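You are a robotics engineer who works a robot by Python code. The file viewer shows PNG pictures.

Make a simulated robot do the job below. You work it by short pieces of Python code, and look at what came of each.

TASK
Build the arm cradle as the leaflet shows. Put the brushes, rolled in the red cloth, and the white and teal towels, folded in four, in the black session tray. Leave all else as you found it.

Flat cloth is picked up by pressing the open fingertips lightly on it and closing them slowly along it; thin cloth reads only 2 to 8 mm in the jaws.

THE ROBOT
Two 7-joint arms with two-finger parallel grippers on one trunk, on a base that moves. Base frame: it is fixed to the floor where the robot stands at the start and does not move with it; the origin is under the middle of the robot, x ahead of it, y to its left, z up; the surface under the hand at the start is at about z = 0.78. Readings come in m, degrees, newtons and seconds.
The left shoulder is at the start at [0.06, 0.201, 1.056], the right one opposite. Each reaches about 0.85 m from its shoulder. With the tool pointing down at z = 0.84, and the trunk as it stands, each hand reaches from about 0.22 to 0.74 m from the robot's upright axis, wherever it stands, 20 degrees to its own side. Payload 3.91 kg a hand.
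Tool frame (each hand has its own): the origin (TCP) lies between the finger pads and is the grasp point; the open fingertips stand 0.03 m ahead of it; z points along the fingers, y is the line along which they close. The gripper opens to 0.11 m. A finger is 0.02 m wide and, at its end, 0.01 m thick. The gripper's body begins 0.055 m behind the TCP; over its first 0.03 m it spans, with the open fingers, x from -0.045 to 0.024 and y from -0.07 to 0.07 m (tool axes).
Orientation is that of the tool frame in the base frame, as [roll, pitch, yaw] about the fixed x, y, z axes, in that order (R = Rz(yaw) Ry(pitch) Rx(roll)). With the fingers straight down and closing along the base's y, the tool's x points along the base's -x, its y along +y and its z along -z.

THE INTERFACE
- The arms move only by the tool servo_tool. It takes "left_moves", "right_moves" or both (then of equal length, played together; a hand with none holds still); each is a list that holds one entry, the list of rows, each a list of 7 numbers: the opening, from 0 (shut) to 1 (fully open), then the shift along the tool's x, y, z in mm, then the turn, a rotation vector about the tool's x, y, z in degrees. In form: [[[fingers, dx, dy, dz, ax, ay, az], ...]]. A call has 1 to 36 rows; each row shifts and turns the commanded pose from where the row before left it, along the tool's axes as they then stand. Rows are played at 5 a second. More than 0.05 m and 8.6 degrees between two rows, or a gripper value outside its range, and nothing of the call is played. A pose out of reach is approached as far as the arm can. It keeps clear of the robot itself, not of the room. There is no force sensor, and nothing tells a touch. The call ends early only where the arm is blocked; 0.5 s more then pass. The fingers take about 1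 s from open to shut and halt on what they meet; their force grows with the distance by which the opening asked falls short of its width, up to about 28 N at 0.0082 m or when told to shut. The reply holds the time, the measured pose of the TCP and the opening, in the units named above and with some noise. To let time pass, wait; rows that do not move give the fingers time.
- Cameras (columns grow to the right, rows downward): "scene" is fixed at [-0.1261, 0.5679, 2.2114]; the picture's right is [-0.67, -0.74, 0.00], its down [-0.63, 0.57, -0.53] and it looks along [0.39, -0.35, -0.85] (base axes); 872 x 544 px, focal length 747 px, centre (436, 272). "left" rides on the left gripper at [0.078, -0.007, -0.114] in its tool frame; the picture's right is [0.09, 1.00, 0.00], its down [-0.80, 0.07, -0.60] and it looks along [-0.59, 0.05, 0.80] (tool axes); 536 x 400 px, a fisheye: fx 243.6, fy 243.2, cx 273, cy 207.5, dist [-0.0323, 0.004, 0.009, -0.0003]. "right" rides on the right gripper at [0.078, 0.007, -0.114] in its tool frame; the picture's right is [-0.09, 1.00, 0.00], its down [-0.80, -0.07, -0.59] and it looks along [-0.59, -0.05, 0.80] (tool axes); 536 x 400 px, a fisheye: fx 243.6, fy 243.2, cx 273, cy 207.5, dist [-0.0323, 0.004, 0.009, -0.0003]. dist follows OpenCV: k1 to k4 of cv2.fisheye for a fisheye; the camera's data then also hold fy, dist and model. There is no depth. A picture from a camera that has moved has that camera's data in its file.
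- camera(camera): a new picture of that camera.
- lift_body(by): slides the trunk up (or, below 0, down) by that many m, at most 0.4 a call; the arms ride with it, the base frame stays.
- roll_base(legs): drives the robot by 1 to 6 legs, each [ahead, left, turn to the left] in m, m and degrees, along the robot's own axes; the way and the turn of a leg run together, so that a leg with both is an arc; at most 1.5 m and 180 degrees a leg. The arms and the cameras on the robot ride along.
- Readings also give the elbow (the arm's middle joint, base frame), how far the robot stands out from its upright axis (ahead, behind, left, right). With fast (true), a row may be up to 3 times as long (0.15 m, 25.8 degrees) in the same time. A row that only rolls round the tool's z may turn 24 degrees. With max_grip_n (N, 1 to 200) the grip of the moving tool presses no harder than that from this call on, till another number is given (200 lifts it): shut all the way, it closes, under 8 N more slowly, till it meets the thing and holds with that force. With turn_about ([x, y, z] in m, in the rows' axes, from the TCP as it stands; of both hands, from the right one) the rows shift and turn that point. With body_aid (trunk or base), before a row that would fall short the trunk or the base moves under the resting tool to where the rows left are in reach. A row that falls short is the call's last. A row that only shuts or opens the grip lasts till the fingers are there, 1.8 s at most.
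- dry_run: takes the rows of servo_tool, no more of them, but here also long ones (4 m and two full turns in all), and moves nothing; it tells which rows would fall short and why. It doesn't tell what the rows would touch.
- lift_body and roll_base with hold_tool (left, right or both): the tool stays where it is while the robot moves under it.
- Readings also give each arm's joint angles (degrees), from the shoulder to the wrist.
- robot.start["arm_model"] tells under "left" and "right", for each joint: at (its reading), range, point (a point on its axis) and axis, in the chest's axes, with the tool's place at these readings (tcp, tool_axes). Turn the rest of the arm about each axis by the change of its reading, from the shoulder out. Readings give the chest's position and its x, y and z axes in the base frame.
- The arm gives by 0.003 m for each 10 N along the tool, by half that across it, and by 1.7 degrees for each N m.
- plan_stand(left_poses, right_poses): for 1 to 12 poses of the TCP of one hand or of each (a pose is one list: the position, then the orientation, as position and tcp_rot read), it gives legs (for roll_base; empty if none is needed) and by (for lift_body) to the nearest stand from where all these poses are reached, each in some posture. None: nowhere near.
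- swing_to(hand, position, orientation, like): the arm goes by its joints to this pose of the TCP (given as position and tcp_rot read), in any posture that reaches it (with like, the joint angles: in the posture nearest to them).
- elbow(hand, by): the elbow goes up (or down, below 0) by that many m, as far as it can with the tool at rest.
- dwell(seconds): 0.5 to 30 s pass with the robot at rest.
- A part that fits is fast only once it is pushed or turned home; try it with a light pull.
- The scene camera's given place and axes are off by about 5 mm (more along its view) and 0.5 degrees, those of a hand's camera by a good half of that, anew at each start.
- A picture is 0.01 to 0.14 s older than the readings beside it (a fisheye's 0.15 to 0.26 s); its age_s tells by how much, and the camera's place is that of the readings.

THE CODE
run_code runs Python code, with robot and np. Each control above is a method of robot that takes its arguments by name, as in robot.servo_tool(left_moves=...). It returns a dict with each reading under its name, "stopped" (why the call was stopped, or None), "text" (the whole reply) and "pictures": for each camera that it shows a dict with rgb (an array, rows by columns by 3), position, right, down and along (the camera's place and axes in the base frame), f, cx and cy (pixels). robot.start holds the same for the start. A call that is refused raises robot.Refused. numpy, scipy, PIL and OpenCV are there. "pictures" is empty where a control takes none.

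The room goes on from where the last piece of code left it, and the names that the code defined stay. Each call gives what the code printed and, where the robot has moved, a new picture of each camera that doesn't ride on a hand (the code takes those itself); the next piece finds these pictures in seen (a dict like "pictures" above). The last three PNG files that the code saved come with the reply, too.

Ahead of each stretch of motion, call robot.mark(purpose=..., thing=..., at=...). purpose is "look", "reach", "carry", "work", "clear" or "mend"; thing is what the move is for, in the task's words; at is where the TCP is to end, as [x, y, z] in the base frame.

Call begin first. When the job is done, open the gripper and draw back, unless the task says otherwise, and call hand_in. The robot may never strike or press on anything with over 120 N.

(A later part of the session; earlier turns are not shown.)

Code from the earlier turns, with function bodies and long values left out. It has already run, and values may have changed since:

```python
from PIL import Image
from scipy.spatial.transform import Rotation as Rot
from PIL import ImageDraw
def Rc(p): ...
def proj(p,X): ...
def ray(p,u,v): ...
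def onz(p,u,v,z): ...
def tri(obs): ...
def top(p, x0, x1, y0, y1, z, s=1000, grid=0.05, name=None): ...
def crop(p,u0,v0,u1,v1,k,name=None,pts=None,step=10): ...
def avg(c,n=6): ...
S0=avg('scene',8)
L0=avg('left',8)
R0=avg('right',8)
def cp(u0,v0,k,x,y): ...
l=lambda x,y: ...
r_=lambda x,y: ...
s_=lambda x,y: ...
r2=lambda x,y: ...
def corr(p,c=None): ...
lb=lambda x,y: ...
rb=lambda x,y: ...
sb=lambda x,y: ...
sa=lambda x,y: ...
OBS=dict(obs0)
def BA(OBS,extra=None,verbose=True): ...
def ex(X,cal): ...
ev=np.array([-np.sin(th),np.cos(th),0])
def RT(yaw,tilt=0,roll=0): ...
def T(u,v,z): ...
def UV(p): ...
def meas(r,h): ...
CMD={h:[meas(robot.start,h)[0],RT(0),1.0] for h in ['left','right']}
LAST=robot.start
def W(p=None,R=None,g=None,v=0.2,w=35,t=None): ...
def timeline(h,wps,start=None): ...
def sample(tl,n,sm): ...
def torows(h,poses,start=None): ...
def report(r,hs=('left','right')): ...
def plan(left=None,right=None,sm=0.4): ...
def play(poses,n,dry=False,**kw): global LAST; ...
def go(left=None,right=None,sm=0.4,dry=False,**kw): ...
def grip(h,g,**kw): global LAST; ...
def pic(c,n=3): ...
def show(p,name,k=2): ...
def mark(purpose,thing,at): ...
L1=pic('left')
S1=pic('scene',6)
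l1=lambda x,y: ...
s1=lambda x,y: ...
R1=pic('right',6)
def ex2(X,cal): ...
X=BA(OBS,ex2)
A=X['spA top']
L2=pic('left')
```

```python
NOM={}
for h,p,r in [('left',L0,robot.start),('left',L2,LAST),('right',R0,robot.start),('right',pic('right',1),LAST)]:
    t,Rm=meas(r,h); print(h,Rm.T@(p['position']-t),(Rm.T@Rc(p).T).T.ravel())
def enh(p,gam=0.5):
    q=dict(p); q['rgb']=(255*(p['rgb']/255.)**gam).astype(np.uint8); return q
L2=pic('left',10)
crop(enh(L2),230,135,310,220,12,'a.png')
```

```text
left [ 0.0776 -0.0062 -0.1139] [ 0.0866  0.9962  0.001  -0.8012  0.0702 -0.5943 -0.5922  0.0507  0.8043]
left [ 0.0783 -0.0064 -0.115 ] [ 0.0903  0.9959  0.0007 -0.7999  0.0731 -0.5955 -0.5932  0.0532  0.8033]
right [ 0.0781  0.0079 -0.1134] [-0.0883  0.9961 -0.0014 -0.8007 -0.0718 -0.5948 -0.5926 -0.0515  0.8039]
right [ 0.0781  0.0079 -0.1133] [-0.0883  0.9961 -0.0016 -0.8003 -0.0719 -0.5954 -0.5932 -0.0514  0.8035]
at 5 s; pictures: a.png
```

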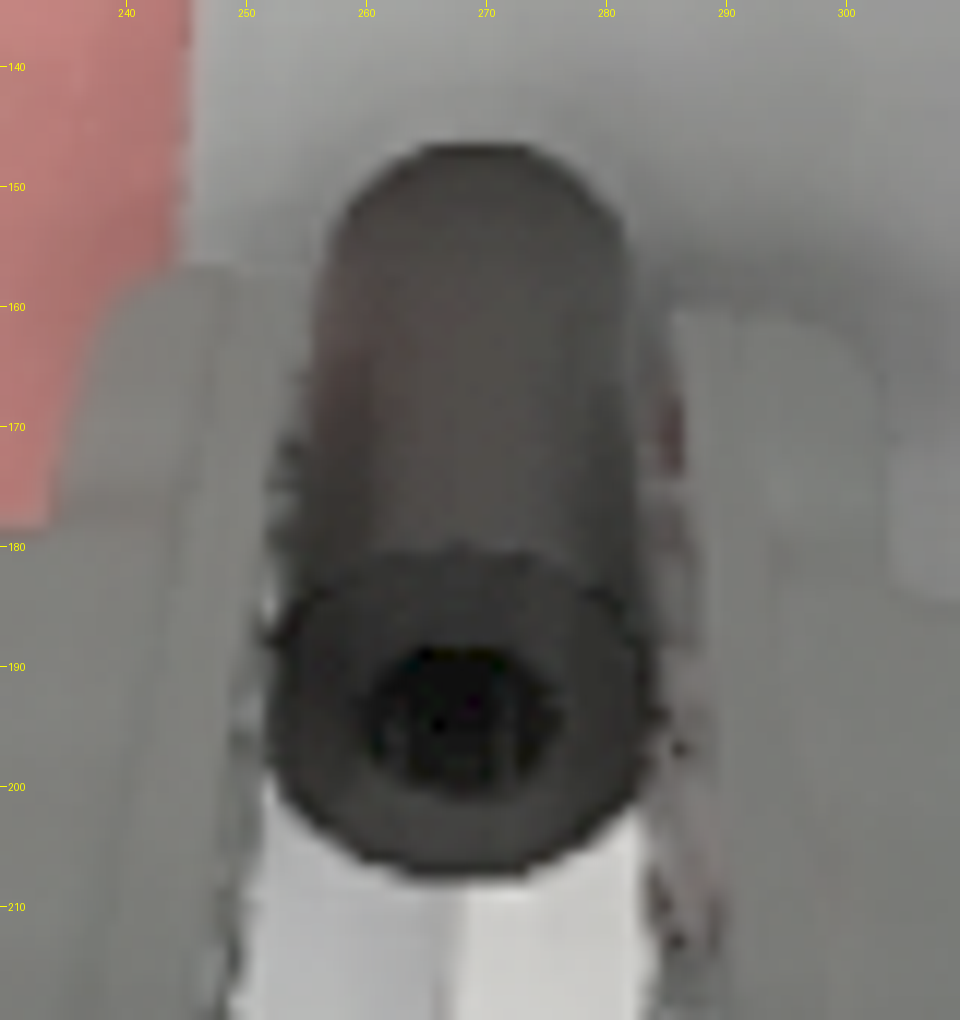

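```python
def nom(h):
    s=1 if h=='left' else -1; a=np.radians(5)*s; b=np.radians(36.5)
    right=np.array([np.sin(a),np.cos(a),0]); back=np.array([-np.cos(a),np.sin(a),0])
    return np.array([.078,-.007*s,-.114]),np.array([right,back*np.cos(b)+[0,0,-np.sin(b)],back*np.sin(b)+[0,0,np.cos(b)]]).T
def toolof(p):
    t,Rn=nom(p['cam']); Rm=Rc(p).T@Rn.T; U,_,Vt=np.linalg.svd(Rm); Rm=U@Vt
    return p['position']-Rm@t,Rm
for p in (L0,L1,L2,R0): t,Rm=toolof(p); print(t,Rot.from_matrix(Rm).as_euler('xyz',degrees=True))
r1=lambda x,y:(R1,)+cp(380,40,7,x,y)
OBS['NR2'].append(r1(520,165))
OBS['FR2']=[s1(875,528),r1(597,718)]; OBS['FL2']=[s1(630,797),r1(883,658)]
HELD=[(L2,267.9,194.7,'spA top')]
def ex3(X,cal):
    e=ex2(X,cal)+[(X['FR2'][2]-X['pinFR top'][2])/.0003,(X['FL2'][2]-X['pinFR top'][2])/.0003]
    for p,u,v,n in HELD:
        q=onz(corr(p,cal[p['cam']]),u,v,X[n][2]); t,Rm=toolof(p)
        e+=[(q-t)@Rm[:,1]/.0003,(q-X[n])@Rm[:,0]/.0006]
    return e
X=BA(OBS,ex3)
t,Rm=toolof(L2); heldA=Rm.T@(onz(corr(L2),267.9,194.7,X['spA top'][2])-t); print('held top in tool',heldA)
```

```text
[0.4831 0.3224 0.9703] [-179.9425   -0.131   179.9677]
[0.3689 0.1245 0.8999] [ 179.8002    0.0746 -166.9949]
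[0.3688 0.1214 0.8366] [ 179.8386   -0.0402 -166.9161]
[ 0.5006 -0.1141  1.0261] [179.9224   0.0048 179.9329]
scene [ 2.188   1.0947 -5.7771] [-0.0178  0.255   0.0536]
left [3.1507 1.0227 2.665 ] [-0.0901 -0.1224  0.0849]
right [ 0.1668 -1.5894 -2.6974] [ 0.2871 -0.3274  0.4975]
spA top [0.3691 0.1254 0.8313] [[(-0.2), (-0.1)], [(0.2), (-0.1)], [(-0.1), (0.8)]]
pinNR top [0.3829 0.2095 0.8349] [[(0.3), (-0.2)], [(0.0), (0.1)]]
pinNR base [0.3828 0.2098 0.7929] [[(-0.3), (0.1)], [(-0.2), (-0.1)]]
pinFR top [0.5001 0.2352 0.8595] [[(0.1), (-0.3)], [(-0.0), (0.2)]]
pinFR base [0.5    0.2352 0.793 ] [[(0.0), (0.1)], [(-0.2), (0.1)]]
pinFL top [0.4765 0.3428 0.8595] [[(-0.0), (-0.4)], [(0.0), (0.2)], [(-0.2), (-0.1)]]
pinFL base [0.4763 0.3428 0.793 ] [[(0.4), (0.1)], [(-0.4), (0.2)], [(0.3), (-0.2)]]
pinNL top [0.3589 0.3168 0.8349] [[(-0.1), (-0.1)], [(-0.3), (0.1)]]
plNR [0.3641 0.1855 0.7927] [[(-0.3), (-0.2)], [(0.4), (0.2)]]
plFR [0.5276 0.2207 0.7931] [[(0.2), (-0.1)], [(-0.3), (-0.0)]]
plFL [0.4949 0.3663 0.7929] [[(0.0), (0.2)], [(0.0), (-0.6)], [(-0.0), (-0.2)]]
red [0.5522 0.1418 0.7817] [[(-0.0), (0.1)], [(-0.0), (-0.1)], [(0.1), (0.1)]]
white saddle hole [0.6364 0.3947 0.7895] [[(-0.0), (0.5)], [(0.2), (0.4)]]
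redFR [ 0.602  -0.102   0.7815] [[(-0.0), (-0.1)], [(0.0), (-0.1)], [(-0.1), (-0.3)]]
orange hole [ 0.568  -0.1531  0.7882] [[(-0.0), (0.1)], [(0.0), (0.3)], [(0.3), (0.5)]]
orange c1 [ 0.5584 -0.1702  0.7878] [[(0.1), (0.3)], [(0.1), (-0.2)], [(0.2), (-0.1)]]
brush1 tip [ 0.6377 -0.0733  0.7882] [[(0.0), (-0.3)], [(0.1), (0.1)], [(0.0), (-0.1)]]
brush2 end [ 0.511  -0.2349  0.7866] [[(-0.1), (-0.1)], [(-0.2), (-0.0)]]
brush3 end [ 0.4291 -0.4605  0.7846] [[(-0.2), (0.2)], [(-0.0), (0.3)]]
tableFR [ 0.4144 -0.4994  0.7826] [[(0.2), (0.1)], [(0.2), (0.1)]]
trayBL [ 0.8777 -0.1983  0.827 ] [[(0.1), (0.1)], [(0.1), (0.0)]]
trayBR [ 0.915  -0.3817  0.8284] [[(-0.1), (-0.1)], [(-0.1), (-0.0)]]
trayFR [ 0.6162 -0.4235  0.8486] [[(-0.3), (-0.5)], [(-0.7), (-0.4)]]
tableBL [0.7422 0.4678 0.7811] [[(0.2), (-0.4)], [(-0.1), (-0.4)]]
spB top [0.2931 0.2766 0.8314] [[(-0.1), (0.0)], [(0.0), (0.2)]]
spC top [0.2812 0.2348 0.8069] [[(0.0), (-0.0)], [(0.0), (-0.1)]]
spD top [0.2579 0.3276 0.8069] [[(-0.1), (0.1)], [(0.1), (0.1)]]
tableFL [0.2225 0.3514 0.7819] [[(-0.0), (0.0)], [(0.1), (0.0)]]
NR2 [0.4122 0.1553 0.8349] [[(-0.1), (0.2)], [(-0.0), (0.0)], [(0.1), (-0.3)]]
NL2 [0.39   0.2636 0.835 ] [[(-0.1), (-0.0)], [(-0.1), (0.1)]]
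plNL2 [0.362  0.2772 0.7927] [[(-0.1), (0.0)], [(0.0), (0.1)]]
FR2 [0.5298 0.1796 0.8595] [[(-0.0), (-0.2)], [(0.1), (-0.1)]]
FL2 [0.5078 0.2874 0.8595] [[(0.1), (-0.0)], [(0.2), (0.1)]]
held top in tool [-0.0022 -0.0001  0.0052]
at 5 s; pictures: none, as the robot has not moved
```

```python
S=corr(S0);R=corr(R0)
def plane(p,a,b):
    n=np.cross(ray(p,*a),ray(p,*b)); n/=np.linalg.norm(n); return n,n@p['position']
def line2(pl1,pl2):
    d=np.cross(pl1[0],pl2[0]); d/=np.linalg.norm(d)
    for v in (0.25,-0.1): print(UV(np.linalg.solve(np.array([pl1[0],pl2[0],ev]),[pl1[1],pl2[1],v])))
line2(plane(S,sa(755,640)[1:],sb(374,298)[1:]),plane(R,cp(336,250,6,530,897),cp(336,250,6,878,750)))
line2(plane(S,sa(765,668)[1:],sb(375,325)[1:]),plane(R,cp(336,250,6,360,862),cp(336,250,6,983,605)))
crop(S,440,85,540,215,8,'a.png')
for k in ['tableFL','tableFR','tableBL','FR2','FL2','NR2','NL2','trayBL','trayBR','trayFR']: print(k,UV(X[k]))
```

```text
[0.6177 0.25   1.1398]
[ 0.6186 -0.1     1.136 ]
[0.6176 0.25   1.1273]
[ 0.618  -0.1     1.1224]
tableFL [0.2959 0.2923 0.7819]
tableFR [ 0.2915 -0.5798  0.7826]
tableBL [0.8284 0.2889 0.7811]
FR2 [0.5566 0.0558 0.8595]
FL2 [0.5595 0.1658 0.8595]
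NR2 [0.4365 0.0586 0.8349]
NL2 [0.4393 0.1691 0.835 ]
trayBL [ 0.8107 -0.3906  0.827 ]
trayBR [ 0.8057 -0.5778  0.8284]
trayFR [ 0.5052 -0.5513  0.8486]
at 5 s; pictures: a.png
```

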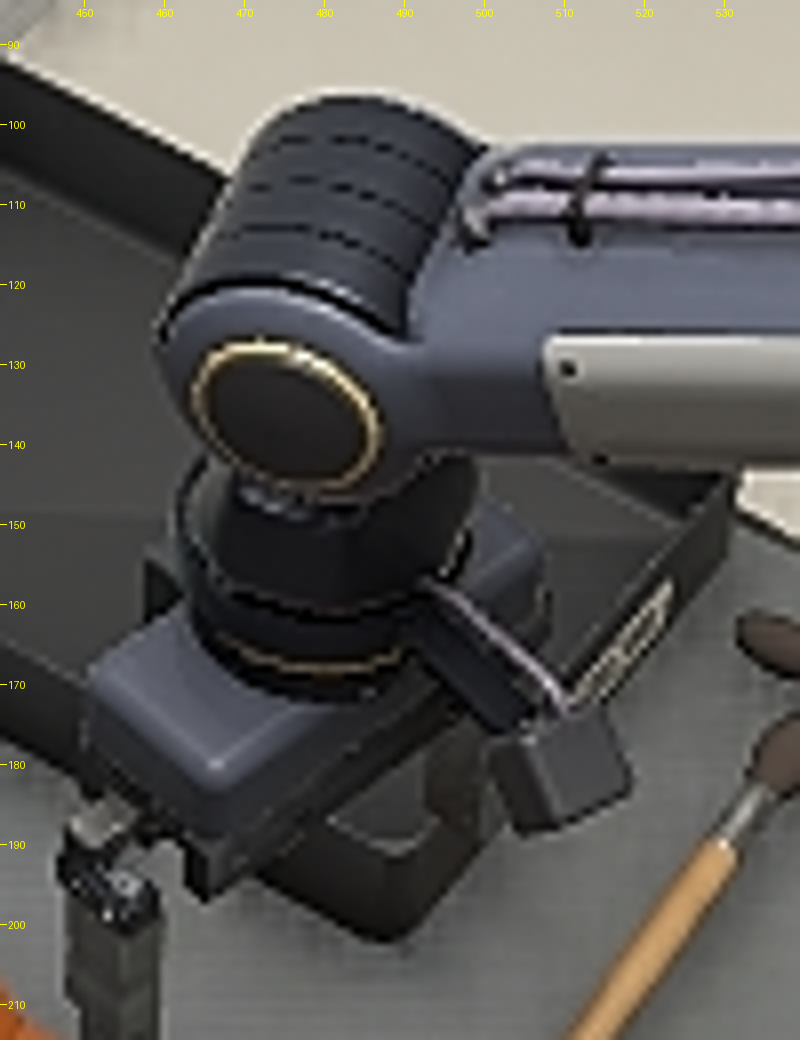

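```python
ZT=0.7817; ZP=0.7929
F=X['FR2']; Rm=RT(13)
tgt=F+[0,0,0.03]-Rm@(heldA+[0,0,0.05])
mark('carry','long spacer of the arm cradle',[tgt[0],tgt[1],ZP+.055])
p=CMD['left'][0]
go(left=[W([p[0],p[1],0.90],v=0.15),W(T(0.49,0.055,tgt[2])),W(tgt,v=0.12)])
L3=pic('left',8)
crop(enh(corr(L3),.7),220,100,320,220,9,'a.png',[F,[F[0],F[1],ZP]])
show(L3,'l.png')
```

```text
left p [0.5268 0.1792 0.9445] uv [0.5536 0.0561] err mm [-0.8  0.  -0.2] rot err [ 0.17  0.14 -0.1 ] w 0.0179 elbow [0.2707, 0.2574, 1.3188] q [-10.0, 39.2, -5.0, 86.2, -20.0, 58.5, 30.1]
t 7.6 stopped None chest [0.0019, 0.0, 1.0561]
at 8 s; pictures: scene, a.png, l.png
```

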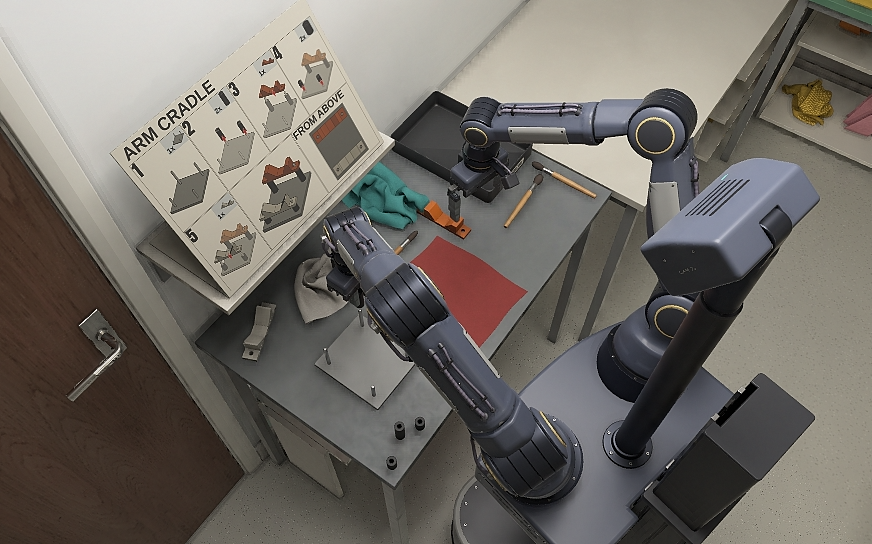

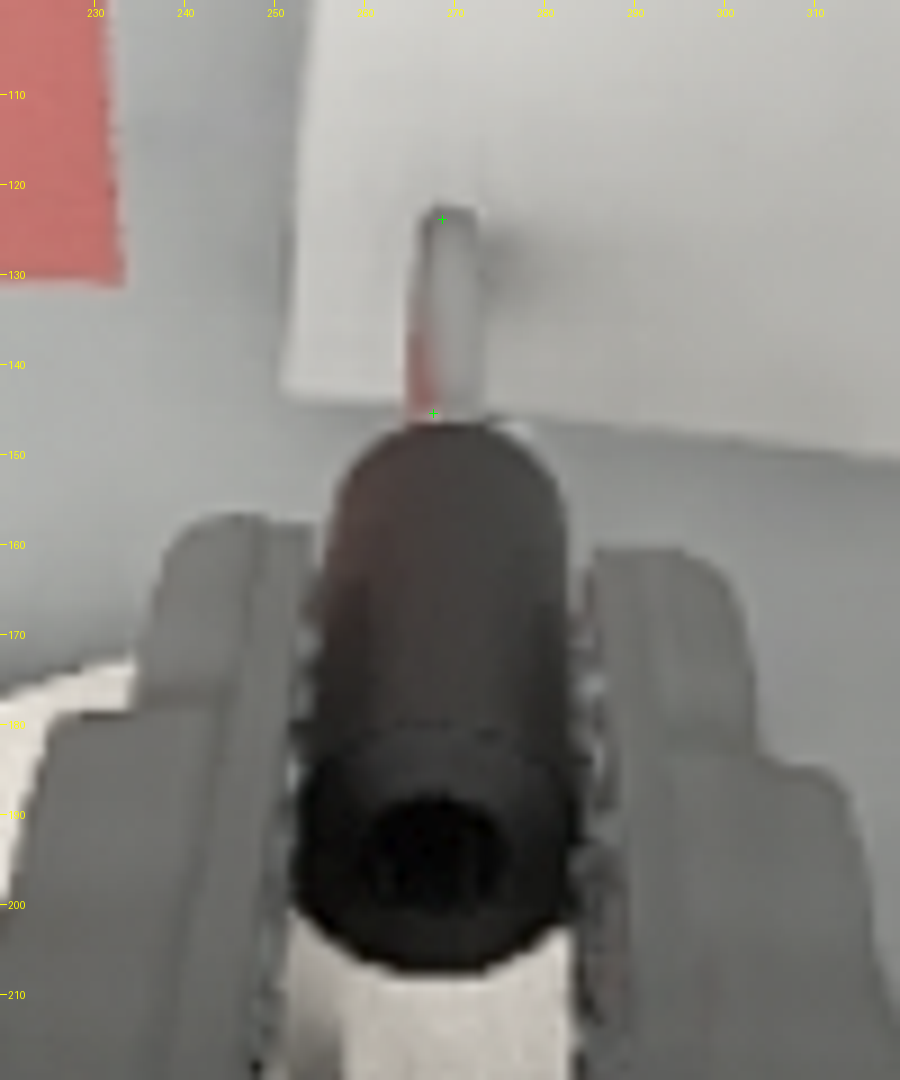

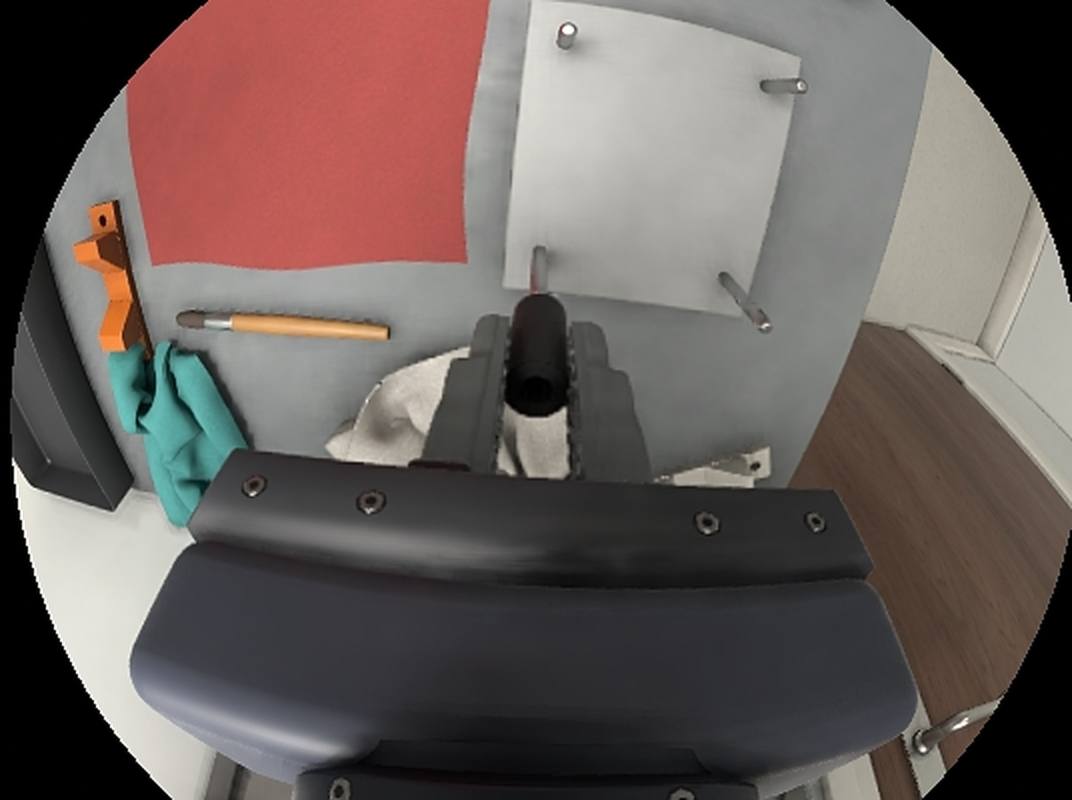

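```python
def circ(c,r,n=40,Rm=np.eye(3)):
    a=np.linspace(0,2*np.pi,n); return np.asarray(c)+(np.stack([np.cos(a),np.sin(a),0*a],-1)*r)@Rm.T
def over(p,box,k,name,curves,gam=0.7):
    im=crop(enh(p,gam),*box,k); d=ImageDraw.Draw(im,'RGBA')
    for c in curves:
        uv=(proj(p,np.array(c))-box[:2]+.5)*k; d.line([tuple(q) for q in uv],fill=(0,255,0,200))
    im.save(name)
p=corr(L3); t,Rm=toolof(L3)
pin=onz(p,269.4,125.0,ZP); top_=t+Rm@heldA; bot=t+Rm@(heldA+[0,0,.0496])
print('pin',pin,'FR2',F,'bot',bot,'t',t)
over(p,(240,115,300,215),11,'a.png',[circ(pin,.0035),circ(pin+[0,0,.0665],.0035),circ(top_,.0095),circ(top_,.0045),circ(bot,.0095)])
R3=pic('right',8)
over(corr(R3),(425,100,520,200),10,'b.png',[circ(pin,.0035),circ(pin+[0,0,.0665],.0035),circ(bot,.0095)])
```

```text
pin [0.5308 0.1808 0.7929] FR2 [0.5298 0.1796 0.8595] bot [0.528  0.1806 0.89  ] t [0.5261 0.18   0.9448]
at 8 s; pictures: a.png, b.png
```

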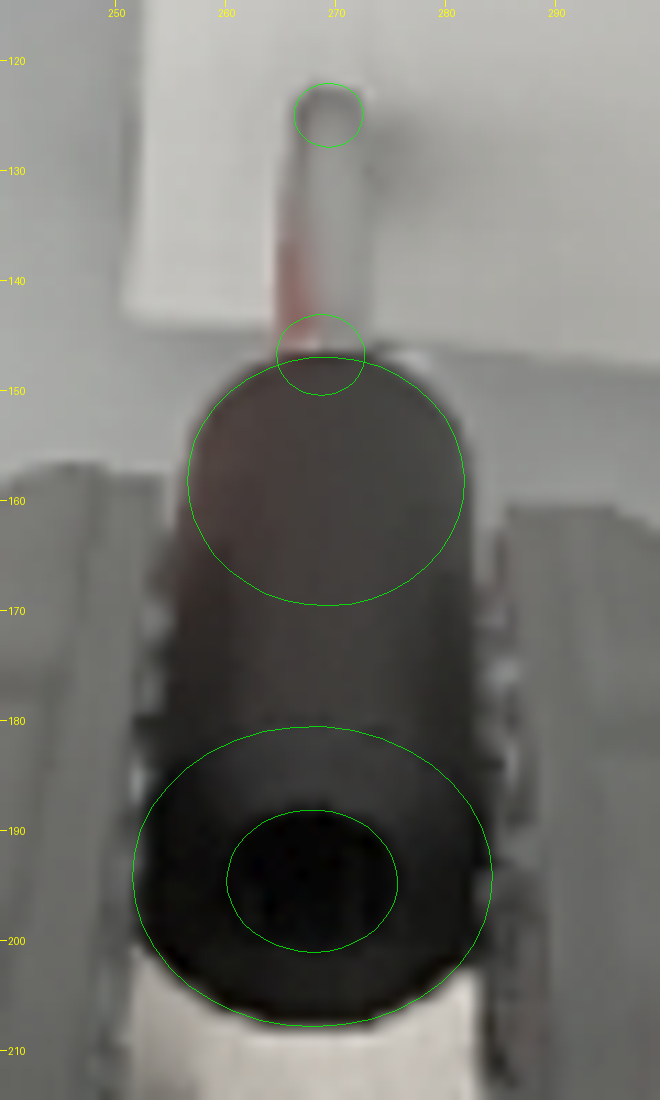

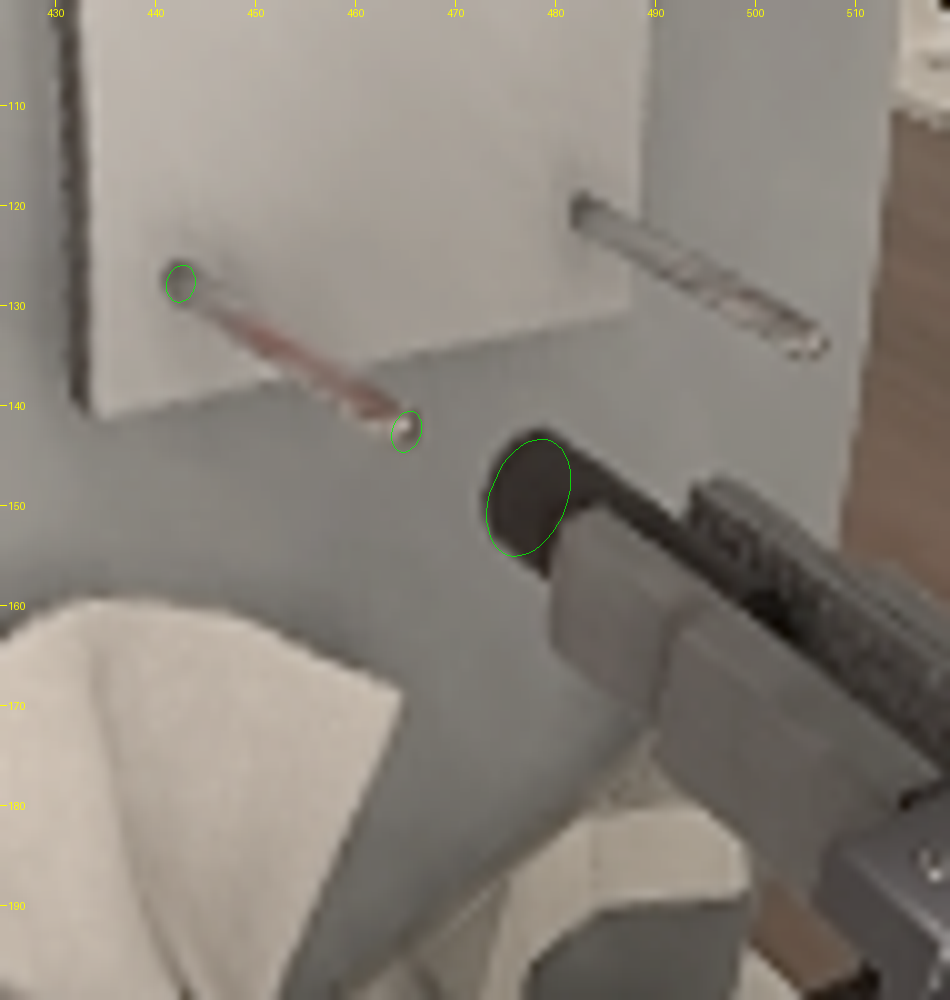

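```python
p=CMD['left'][0]+[0.0027,0.0002,0]
go(left=[W(p-[0,0,.02],v=0.08),W(p-[0,0,.038],v=0.03)])
L4=pic('left',4); t,Rm=toolof(L4); print(t)
over(corr(L4),(230,115,310,215),9,'a.png',[circ(pin,.0035),circ(t+Rm@heldA,.0095),circ(t+Rm@(heldA+[0,0,.0496]),.0095)])
```

```text
left p [0.5293 0.1792 0.9068] uv [0.556  0.0555] err mm [-1.  -0.2  0.1] rot err [ 0.17  0.14 -0.1 ] w 0.0179 elbow [0.2876, 0.2519, 1.2999] q [-8.8, 43.2, -5.6, 87.1, -20.5, 53.5, 30.4]
t 9.1 stopped None chest [0.002, 0.0, 1.0561]
[0.5289 0.1803 0.9082]
at 9 s; pictures: scene, a.png
```

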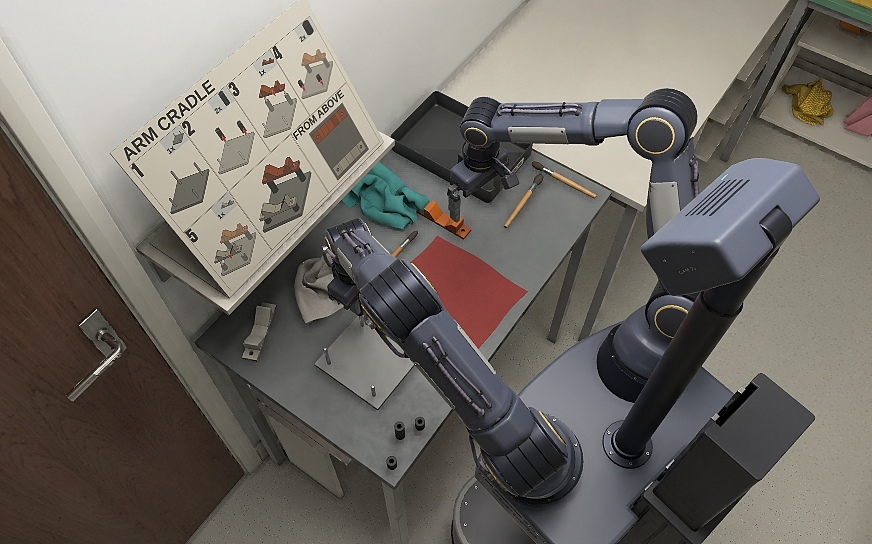

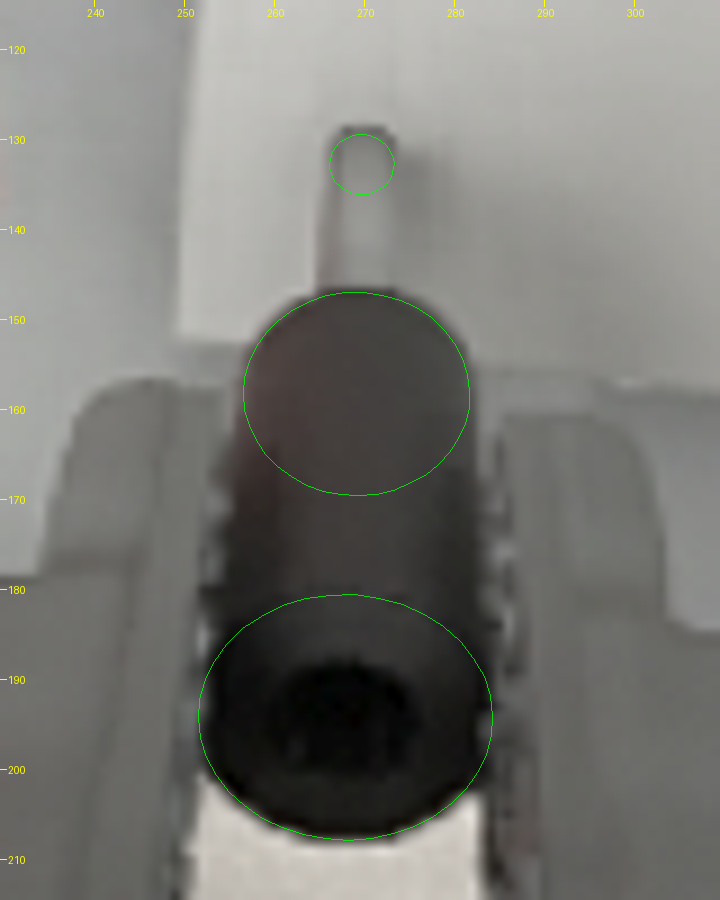

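```python
p=CMD['left'][0]
go(left=[W([p[0]-.0003,p[1],0.855],v=0.07),W([p[0]-.0003,p[1],0.8445],v=0.025)])
L5=pic('left',4); t,Rm=toolof(L5); print(t)
over(corr(L5),(230,135,310,235),9,'a.png',[circ(t+Rm@heldA,.0095),circ(t+Rm@(heldA+[0,0,.0496]),.0095)])
```

```text
left p [0.5296 0.179  0.8461] uv [0.5563 0.0553] err mm [-0.4 -0.4  1.6] rot err [ 0.29  0.07 -0.1 ] w 0.0179 elbow [0.319, 0.2504, 1.2746] q [-6.1, 49.7, -5.3, 87.9, -23.0, 45.8, 32.2]
t 10.9 stopped None chest [0.0021, 0.0006, 1.0566]
[0.5282 0.1788 0.8476]
at 11 s; pictures: scene, a.png
```

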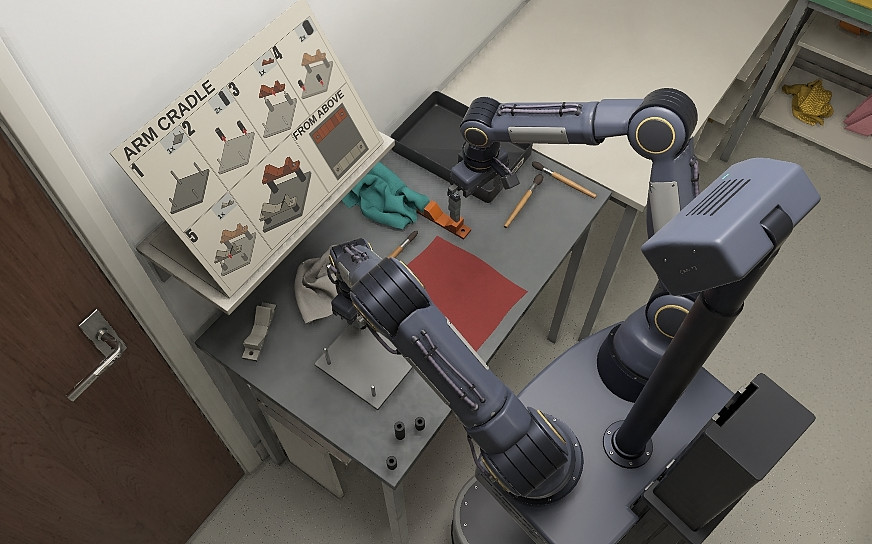

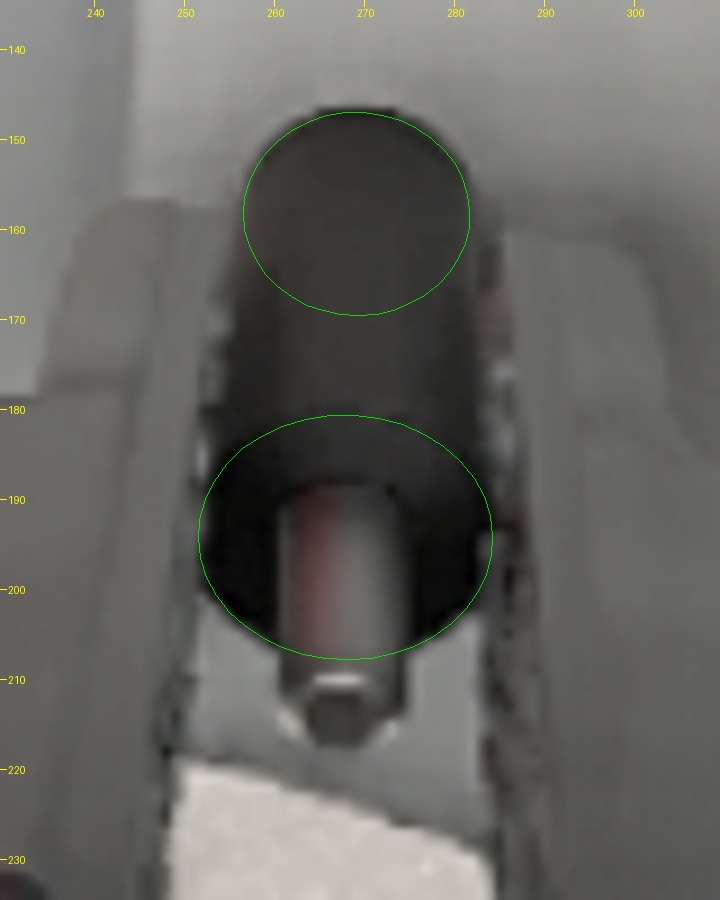

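```python
mark('work','long spacer of the arm cradle',CMD['left'][0])
p=CMD['left'][0].copy()
go(left=[W(p-[0,0,.003],v=0.02)],sm=0.2)
go(left=[W(p+[0,0,.0055],v=0.03)],sm=0.2)
L6=pic('left',4); t,Rm=toolof(L6); print(t)
a=crop(enh(L5,.7),230,135,310,235,7);b=crop(enh(L6,.7),230,135,310,235,7)
Image.fromarray(np.hstack([np.array(a),np.array(b)])).save('a.png')
```

```text
left p [0.5297 0.1789 0.8461] uv [0.5564 0.0552] err mm [-0.3 -0.5  4.6] rot err [ 0.27  0.16 -0.1 ] w 0.0179 elbow [0.3167, 0.2512, 1.2711] q [-6.1, 49.9, -5.2, 87.7, -23.0, 46.0, 32.2]
t 11.4 stopped None chest [0.0016, 0.0006, 1.0566]
left p [0.5293 0.179  0.8492] uv [0.556  0.0553] err mm [-0.7 -0.4 -0.8] rot err [ 0.17  0.14 -0.1 ] w 0.0179 elbow [0.3164, 0.25, 1.2744] q [-6.2, 49.3, -5.2, 88.0, -22.9, 46.1, 32.1]
t 12.2 stopped None chest [0.0031, -0.0002, 1.0567]
[0.5287 0.1791 0.851 ]
at 12 s; pictures: scene, a.png
```

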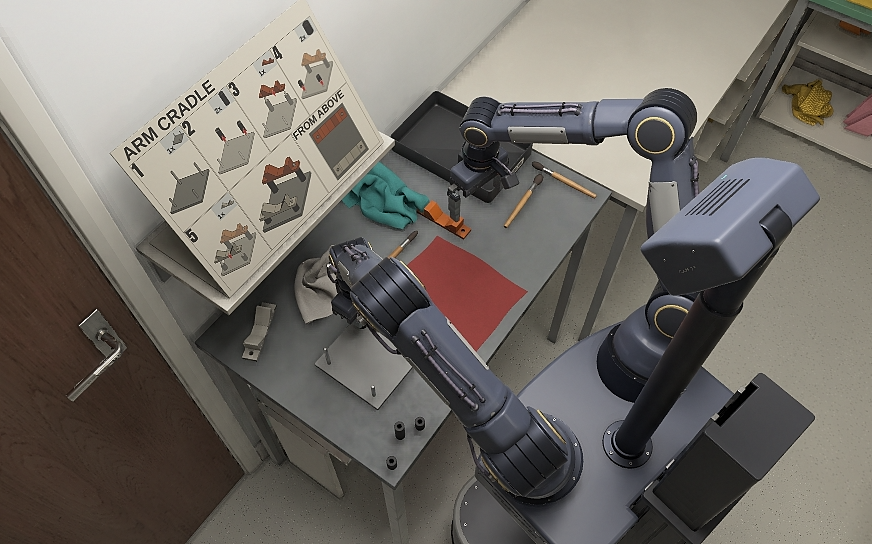

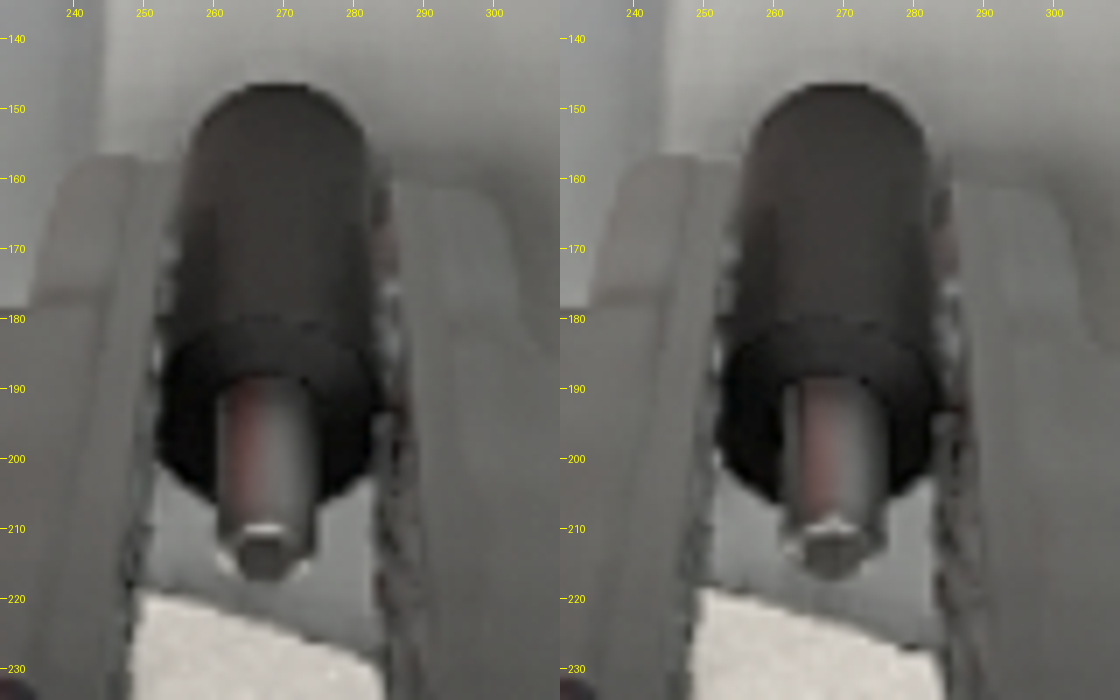

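```python
R6=pic('right',8)
a=crop(enh(R3,.7),420,40,520,160,7);b=crop(enh(R6,.7),420,40,520,160,7)
Image.fromarray(np.hstack([np.array(a),np.array(b)])).save('a.png')
print(R3['position'],R6['position'],L6['age_s'])
```

```text
[ 0.4226 -0.1075  1.1401] [ 0.4228 -0.1076  1.1402] 0.226
at 12 s; pictures: a.png
```

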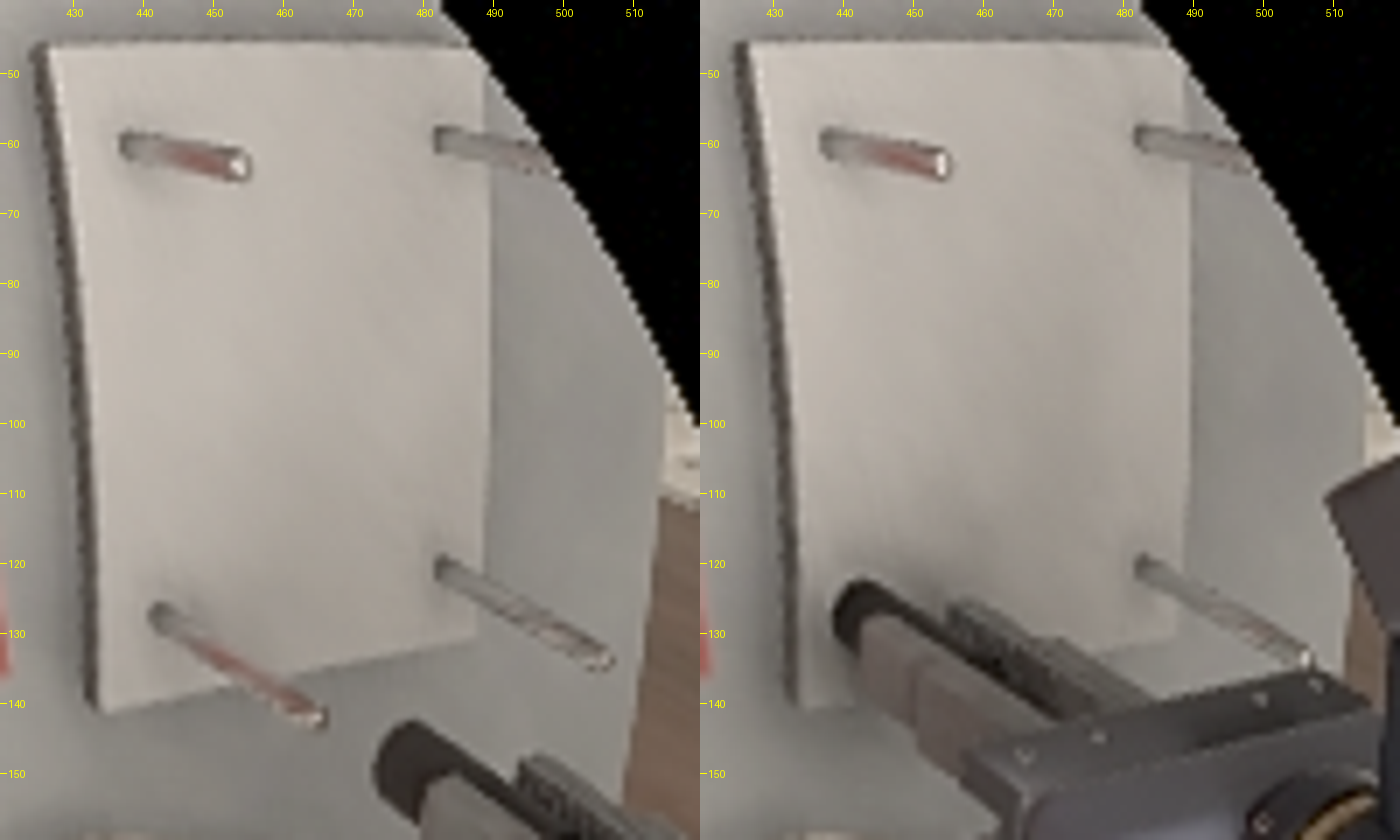

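```python
L7=pic('left',4)
r=robot.dwell(seconds=0.5); report(r,['left'])
L8=pic('left',4); print(toolof(L7)[0],toolof(L8)[0])
Image.fromarray(np.hstack([np.array(crop(enh(q,.7),235,135,305,235,7)) for q in (L6,L7,L8)])).save('a.png')
```

```text
left p [0.5291 0.1791 0.8494] uv [0.5558 0.0555] err mm [-0.9 -0.3 -0.6] rot err [ 0.17  0.14 -0.1 ] w 0.0179 elbow [0.3164, 0.25, 1.2744] q [-6.2, 49.3, -5.2, 88.0, -22.9, 46.1, 32.1]
t 12.7 stopped None chest [0.0032, -0.0002, 1.0568]
[0.5287 0.1791 0.851 ] [0.5287 0.1791 0.8512]
at 13 s; pictures: scene, a.png
```

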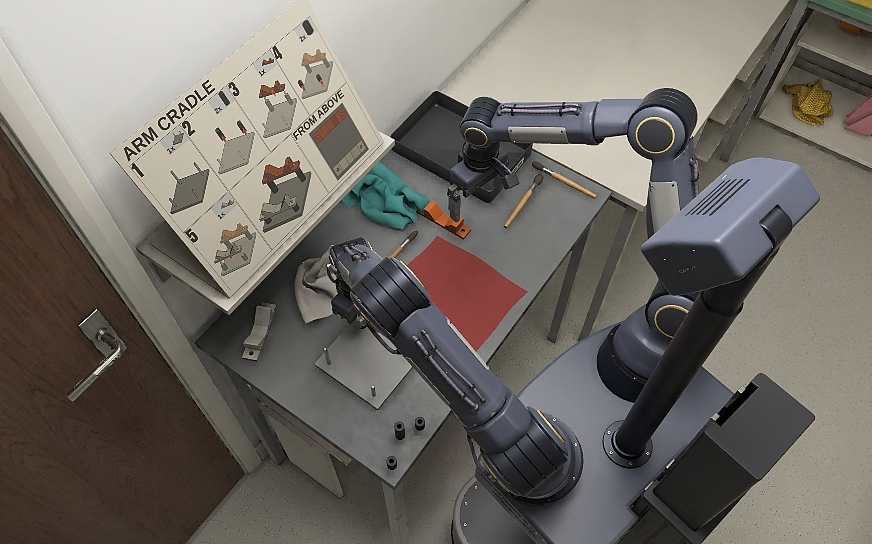

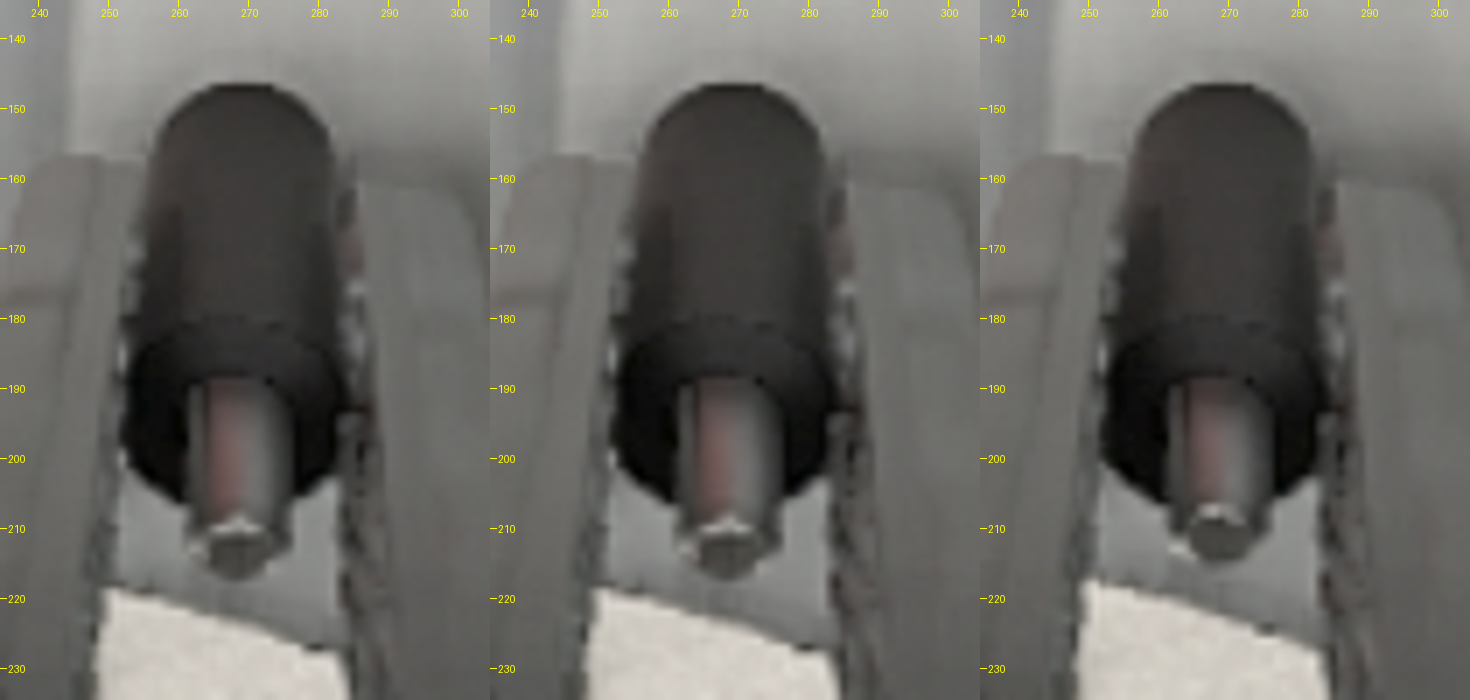

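```python
HOLD=lambda t=0.2: W(t=t)
p=CMD['left'][0].copy()
mark('work','long spacer of the arm cradle',[p[0],p[1],0.8452])
go(left=[W([p[0],p[1],0.8452],v=0.03)],sm=0.2)
mark('clear','long spacer of the arm cradle',[p[0],p[1],0.91])
grip('left',0.42)
B=X['spB top']
wp=[W([p[0],p[1],0.91],v=0.15),W([B[0]+.01,B[1],0.91],RT(22),v=0.22),W([B[0],B[1],0.885],v=0.1),HOLD()]
go(left=wp,dry=True)
mark('reach','second long spacer of the arm cradle',[B[0],B[1],0.838])
go(left=wp)
L9=pic('left',4); t,Rm=toolof(L9); print(t)
over(corr(L9),(170,90,390,230),6,'a.png',[circ(X[k],.0095) for k in ('spB top','spC top','spD top')])
```

```text
left p [0.5289 0.1779 0.8471] uv [0.5554 0.0544] err mm [-1.1 -1.5  1.9] rot err [ 0.19  0.04 -0.1 ] w 0.0179 elbow [0.3156, 0.2484, 1.2715] q [-6.1, 49.7, -5.3, 87.9, -22.9, 45.7, 32.1]
t 13.4 stopped None chest [0.0029, -0.0002, 1.0569]
left p [0.5294 0.179  0.8471] uv [0.5561 0.0553] err mm [-0.6 -0.4  1.9] rot err [ 0.19  0.04 -0.1 ] w 0.0459 elbow [0.3145, 0.2503, 1.2709] q [-6.1, 49.8, -5.3, 88.1, -22.9, 45.5, 32.2]
t 14.2 stopped None chest [0.0031, -0.0002, 1.0568]
every row is in reach
left p [0.2917 0.276  0.8854] uv [0.3463 0.2033] err mm [-1.4 -0.6  0.4] rot err [-0.09 -0.04  0.  ] w 0.0459 elbow [0.1439, 0.3114, 1.364] q [-1.6, 14.4, -17.3, 136.0, -32.8, 28.7, 35.7]
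t 16.9 stopped None chest [0.0019, 0.0007, 1.0575]
[0.2899 0.2767 0.8863]
at 17 s; pictures: scene, a.png
```

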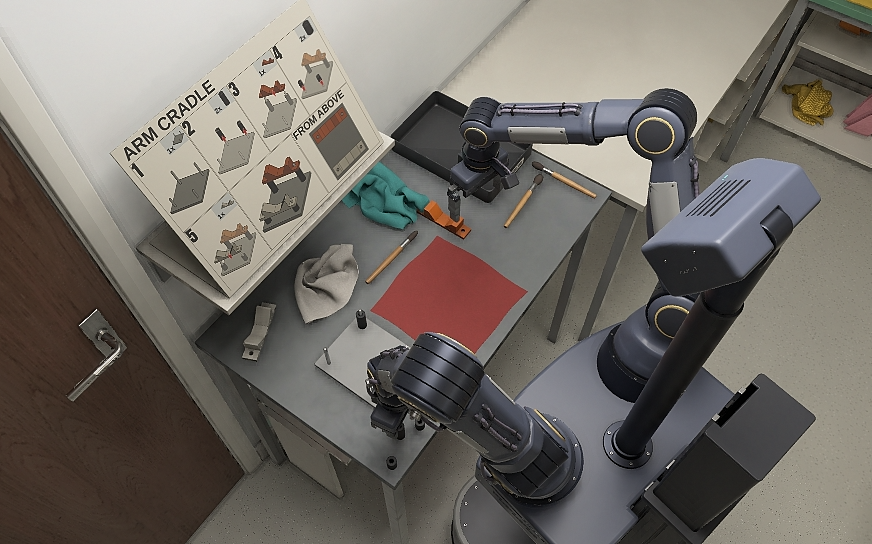

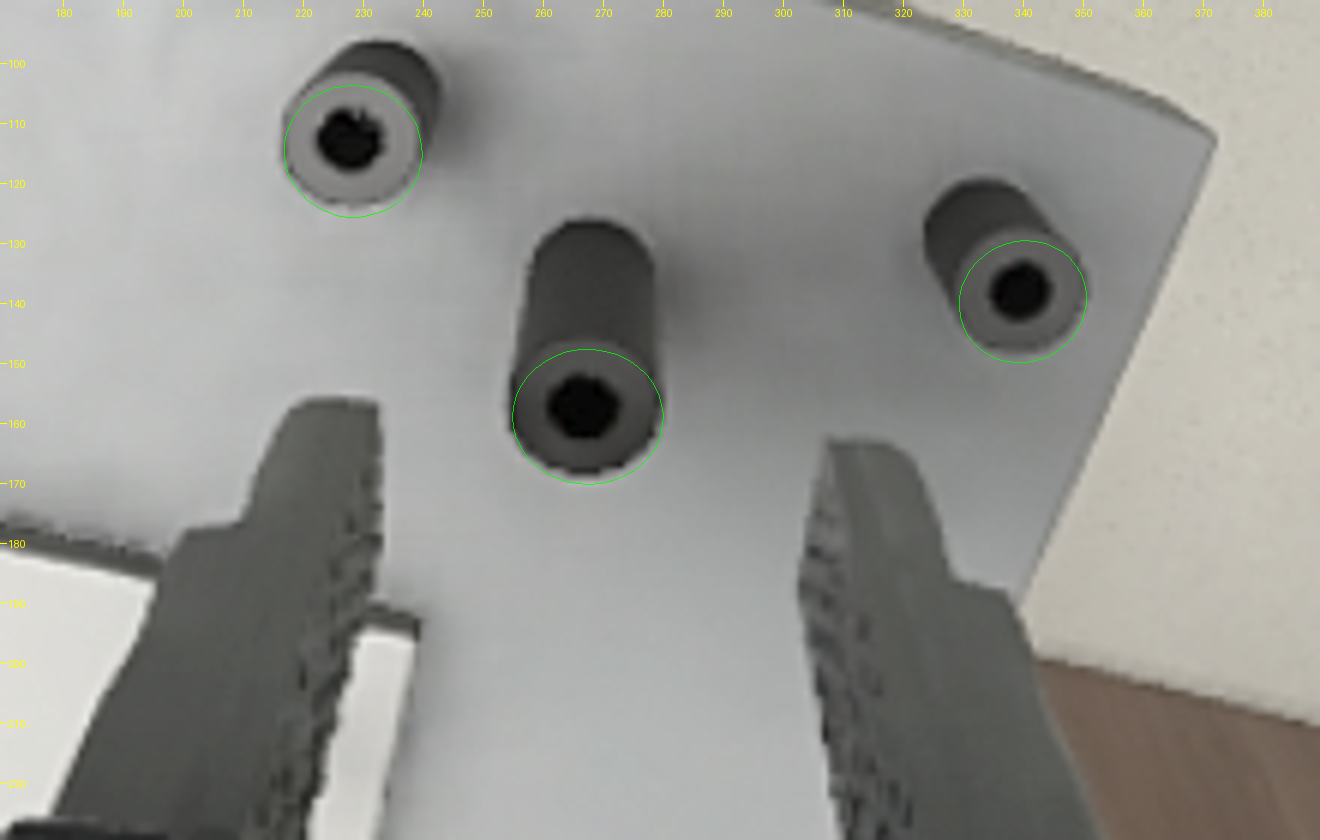

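```python
p9=corr(L9); t,Rm=toolof(L9)
Bm=onz(p9,*cp(170,90,6,583,406),0.8313); Cm=onz(p9,*cp(170,90,6,350,139),0.8069); Dm=onz(p9,*cp(170,90,6,1021,291),0.8069)
print(Bm,Cm,Dm,Bm-t)
d=Bm-t; p=CMD['left'][0]
go(left=[W([p[0]+d[0],p[1]+d[1],0.838],v=0.08)])
grip('left',0.0)
L10=pic('left',4); t,Rm=toolof(L10); zg=CMD['left'][0][2]; print(t)
heldB=Rm.T@(np.r_[Bm[:2],0.8313]-t); heldB[1]=0; print(heldB)
F=X['FL2']+[0.0003,0.0005,0]
tgt=F+[0.0015,0,0.03]-RT(13)@(heldB+[0,0,0.05])
mark('carry','second long spacer of the arm cradle',[tgt[0],tgt[1],zg+.011])
p=CMD['left'][0]
go(left=[W([p[0],p[1],0.905],v=0.15),W(T(0.48,0.17,tgt[2]),RT(13)),W(tgt,v=0.12),HOLD()])
L11=pic('left',8); t,Rm=toolof(L11)
over(corr(L11),(240,110,300,215),11,'a.png',[circ([F[0],F[1],ZP],.004),circ(F,.004),circ(t+Rm@heldB,.0095),circ(t+Rm@heldB,.0045),circ(t+Rm@(heldB+[0,0,.0496]),.0095)])
R11=pic('right',8)
over(corr(R11),(450,90,536,190),10,'b.png',[circ([F[0],F[1],ZP],.004),circ(F,.004),circ(t+Rm@(heldB+[0,0,.0496]),.0095)])
print(F,t+Rm@(heldB+[0,0,.0496]))
```

```text
[0.2918 0.2753 0.8313] [0.2796 0.2337 0.8069] [0.2566 0.3262 0.8069] [ 0.002  -0.0014 -0.055 ]
left p [0.2934 0.2742 0.8392] uv [0.3476 0.2012] err mm [-1.7 -1.   1.2] rot err [-0.09 -0.04  0.  ] w 0.0459 elbow [0.2064, 0.3014, 1.3439] q [-1.5, 25.8, -21.3, 136.3, -37.5, 16.5, 40.2]
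t 18.3 stopped None chest [0.002, 0.0007, 1.0575]
left p [0.2946 0.2747 0.8389] uv [0.3488 0.2014] err mm [-0.5 -0.5  0.9] rot err [-0.13  0.06  0.  ] w 0.019 elbow [0.2069, 0.3059, 1.343] q [-1.1, 25.8, -21.1, 136.0, -37.2, 16.8, 39.9]
t 19.2 stopped None chest [0.002, 0.0007, 1.0575]
[0.2943 0.2755 0.8402]
[0.0023 0.     0.0089]
left p [0.511  0.2892 0.95  ] uv [0.563  0.1668] err mm [-0.9  0.8  1.6] rot err [-0.19  0.37  0.1 ] w 0.019 elbow [0.2471, 0.3029, 1.3223] q [0.7, 33.4, -7.8, 87.7, -18.4, 58.1, 15.6]
t 21.9 stopped None chest [0.0024, 0.0007, 1.0575]
[0.5081 0.2879 0.8595] [0.5078 0.2872 0.8915]
at 22 s; pictures: scene, a.png, b.png
```

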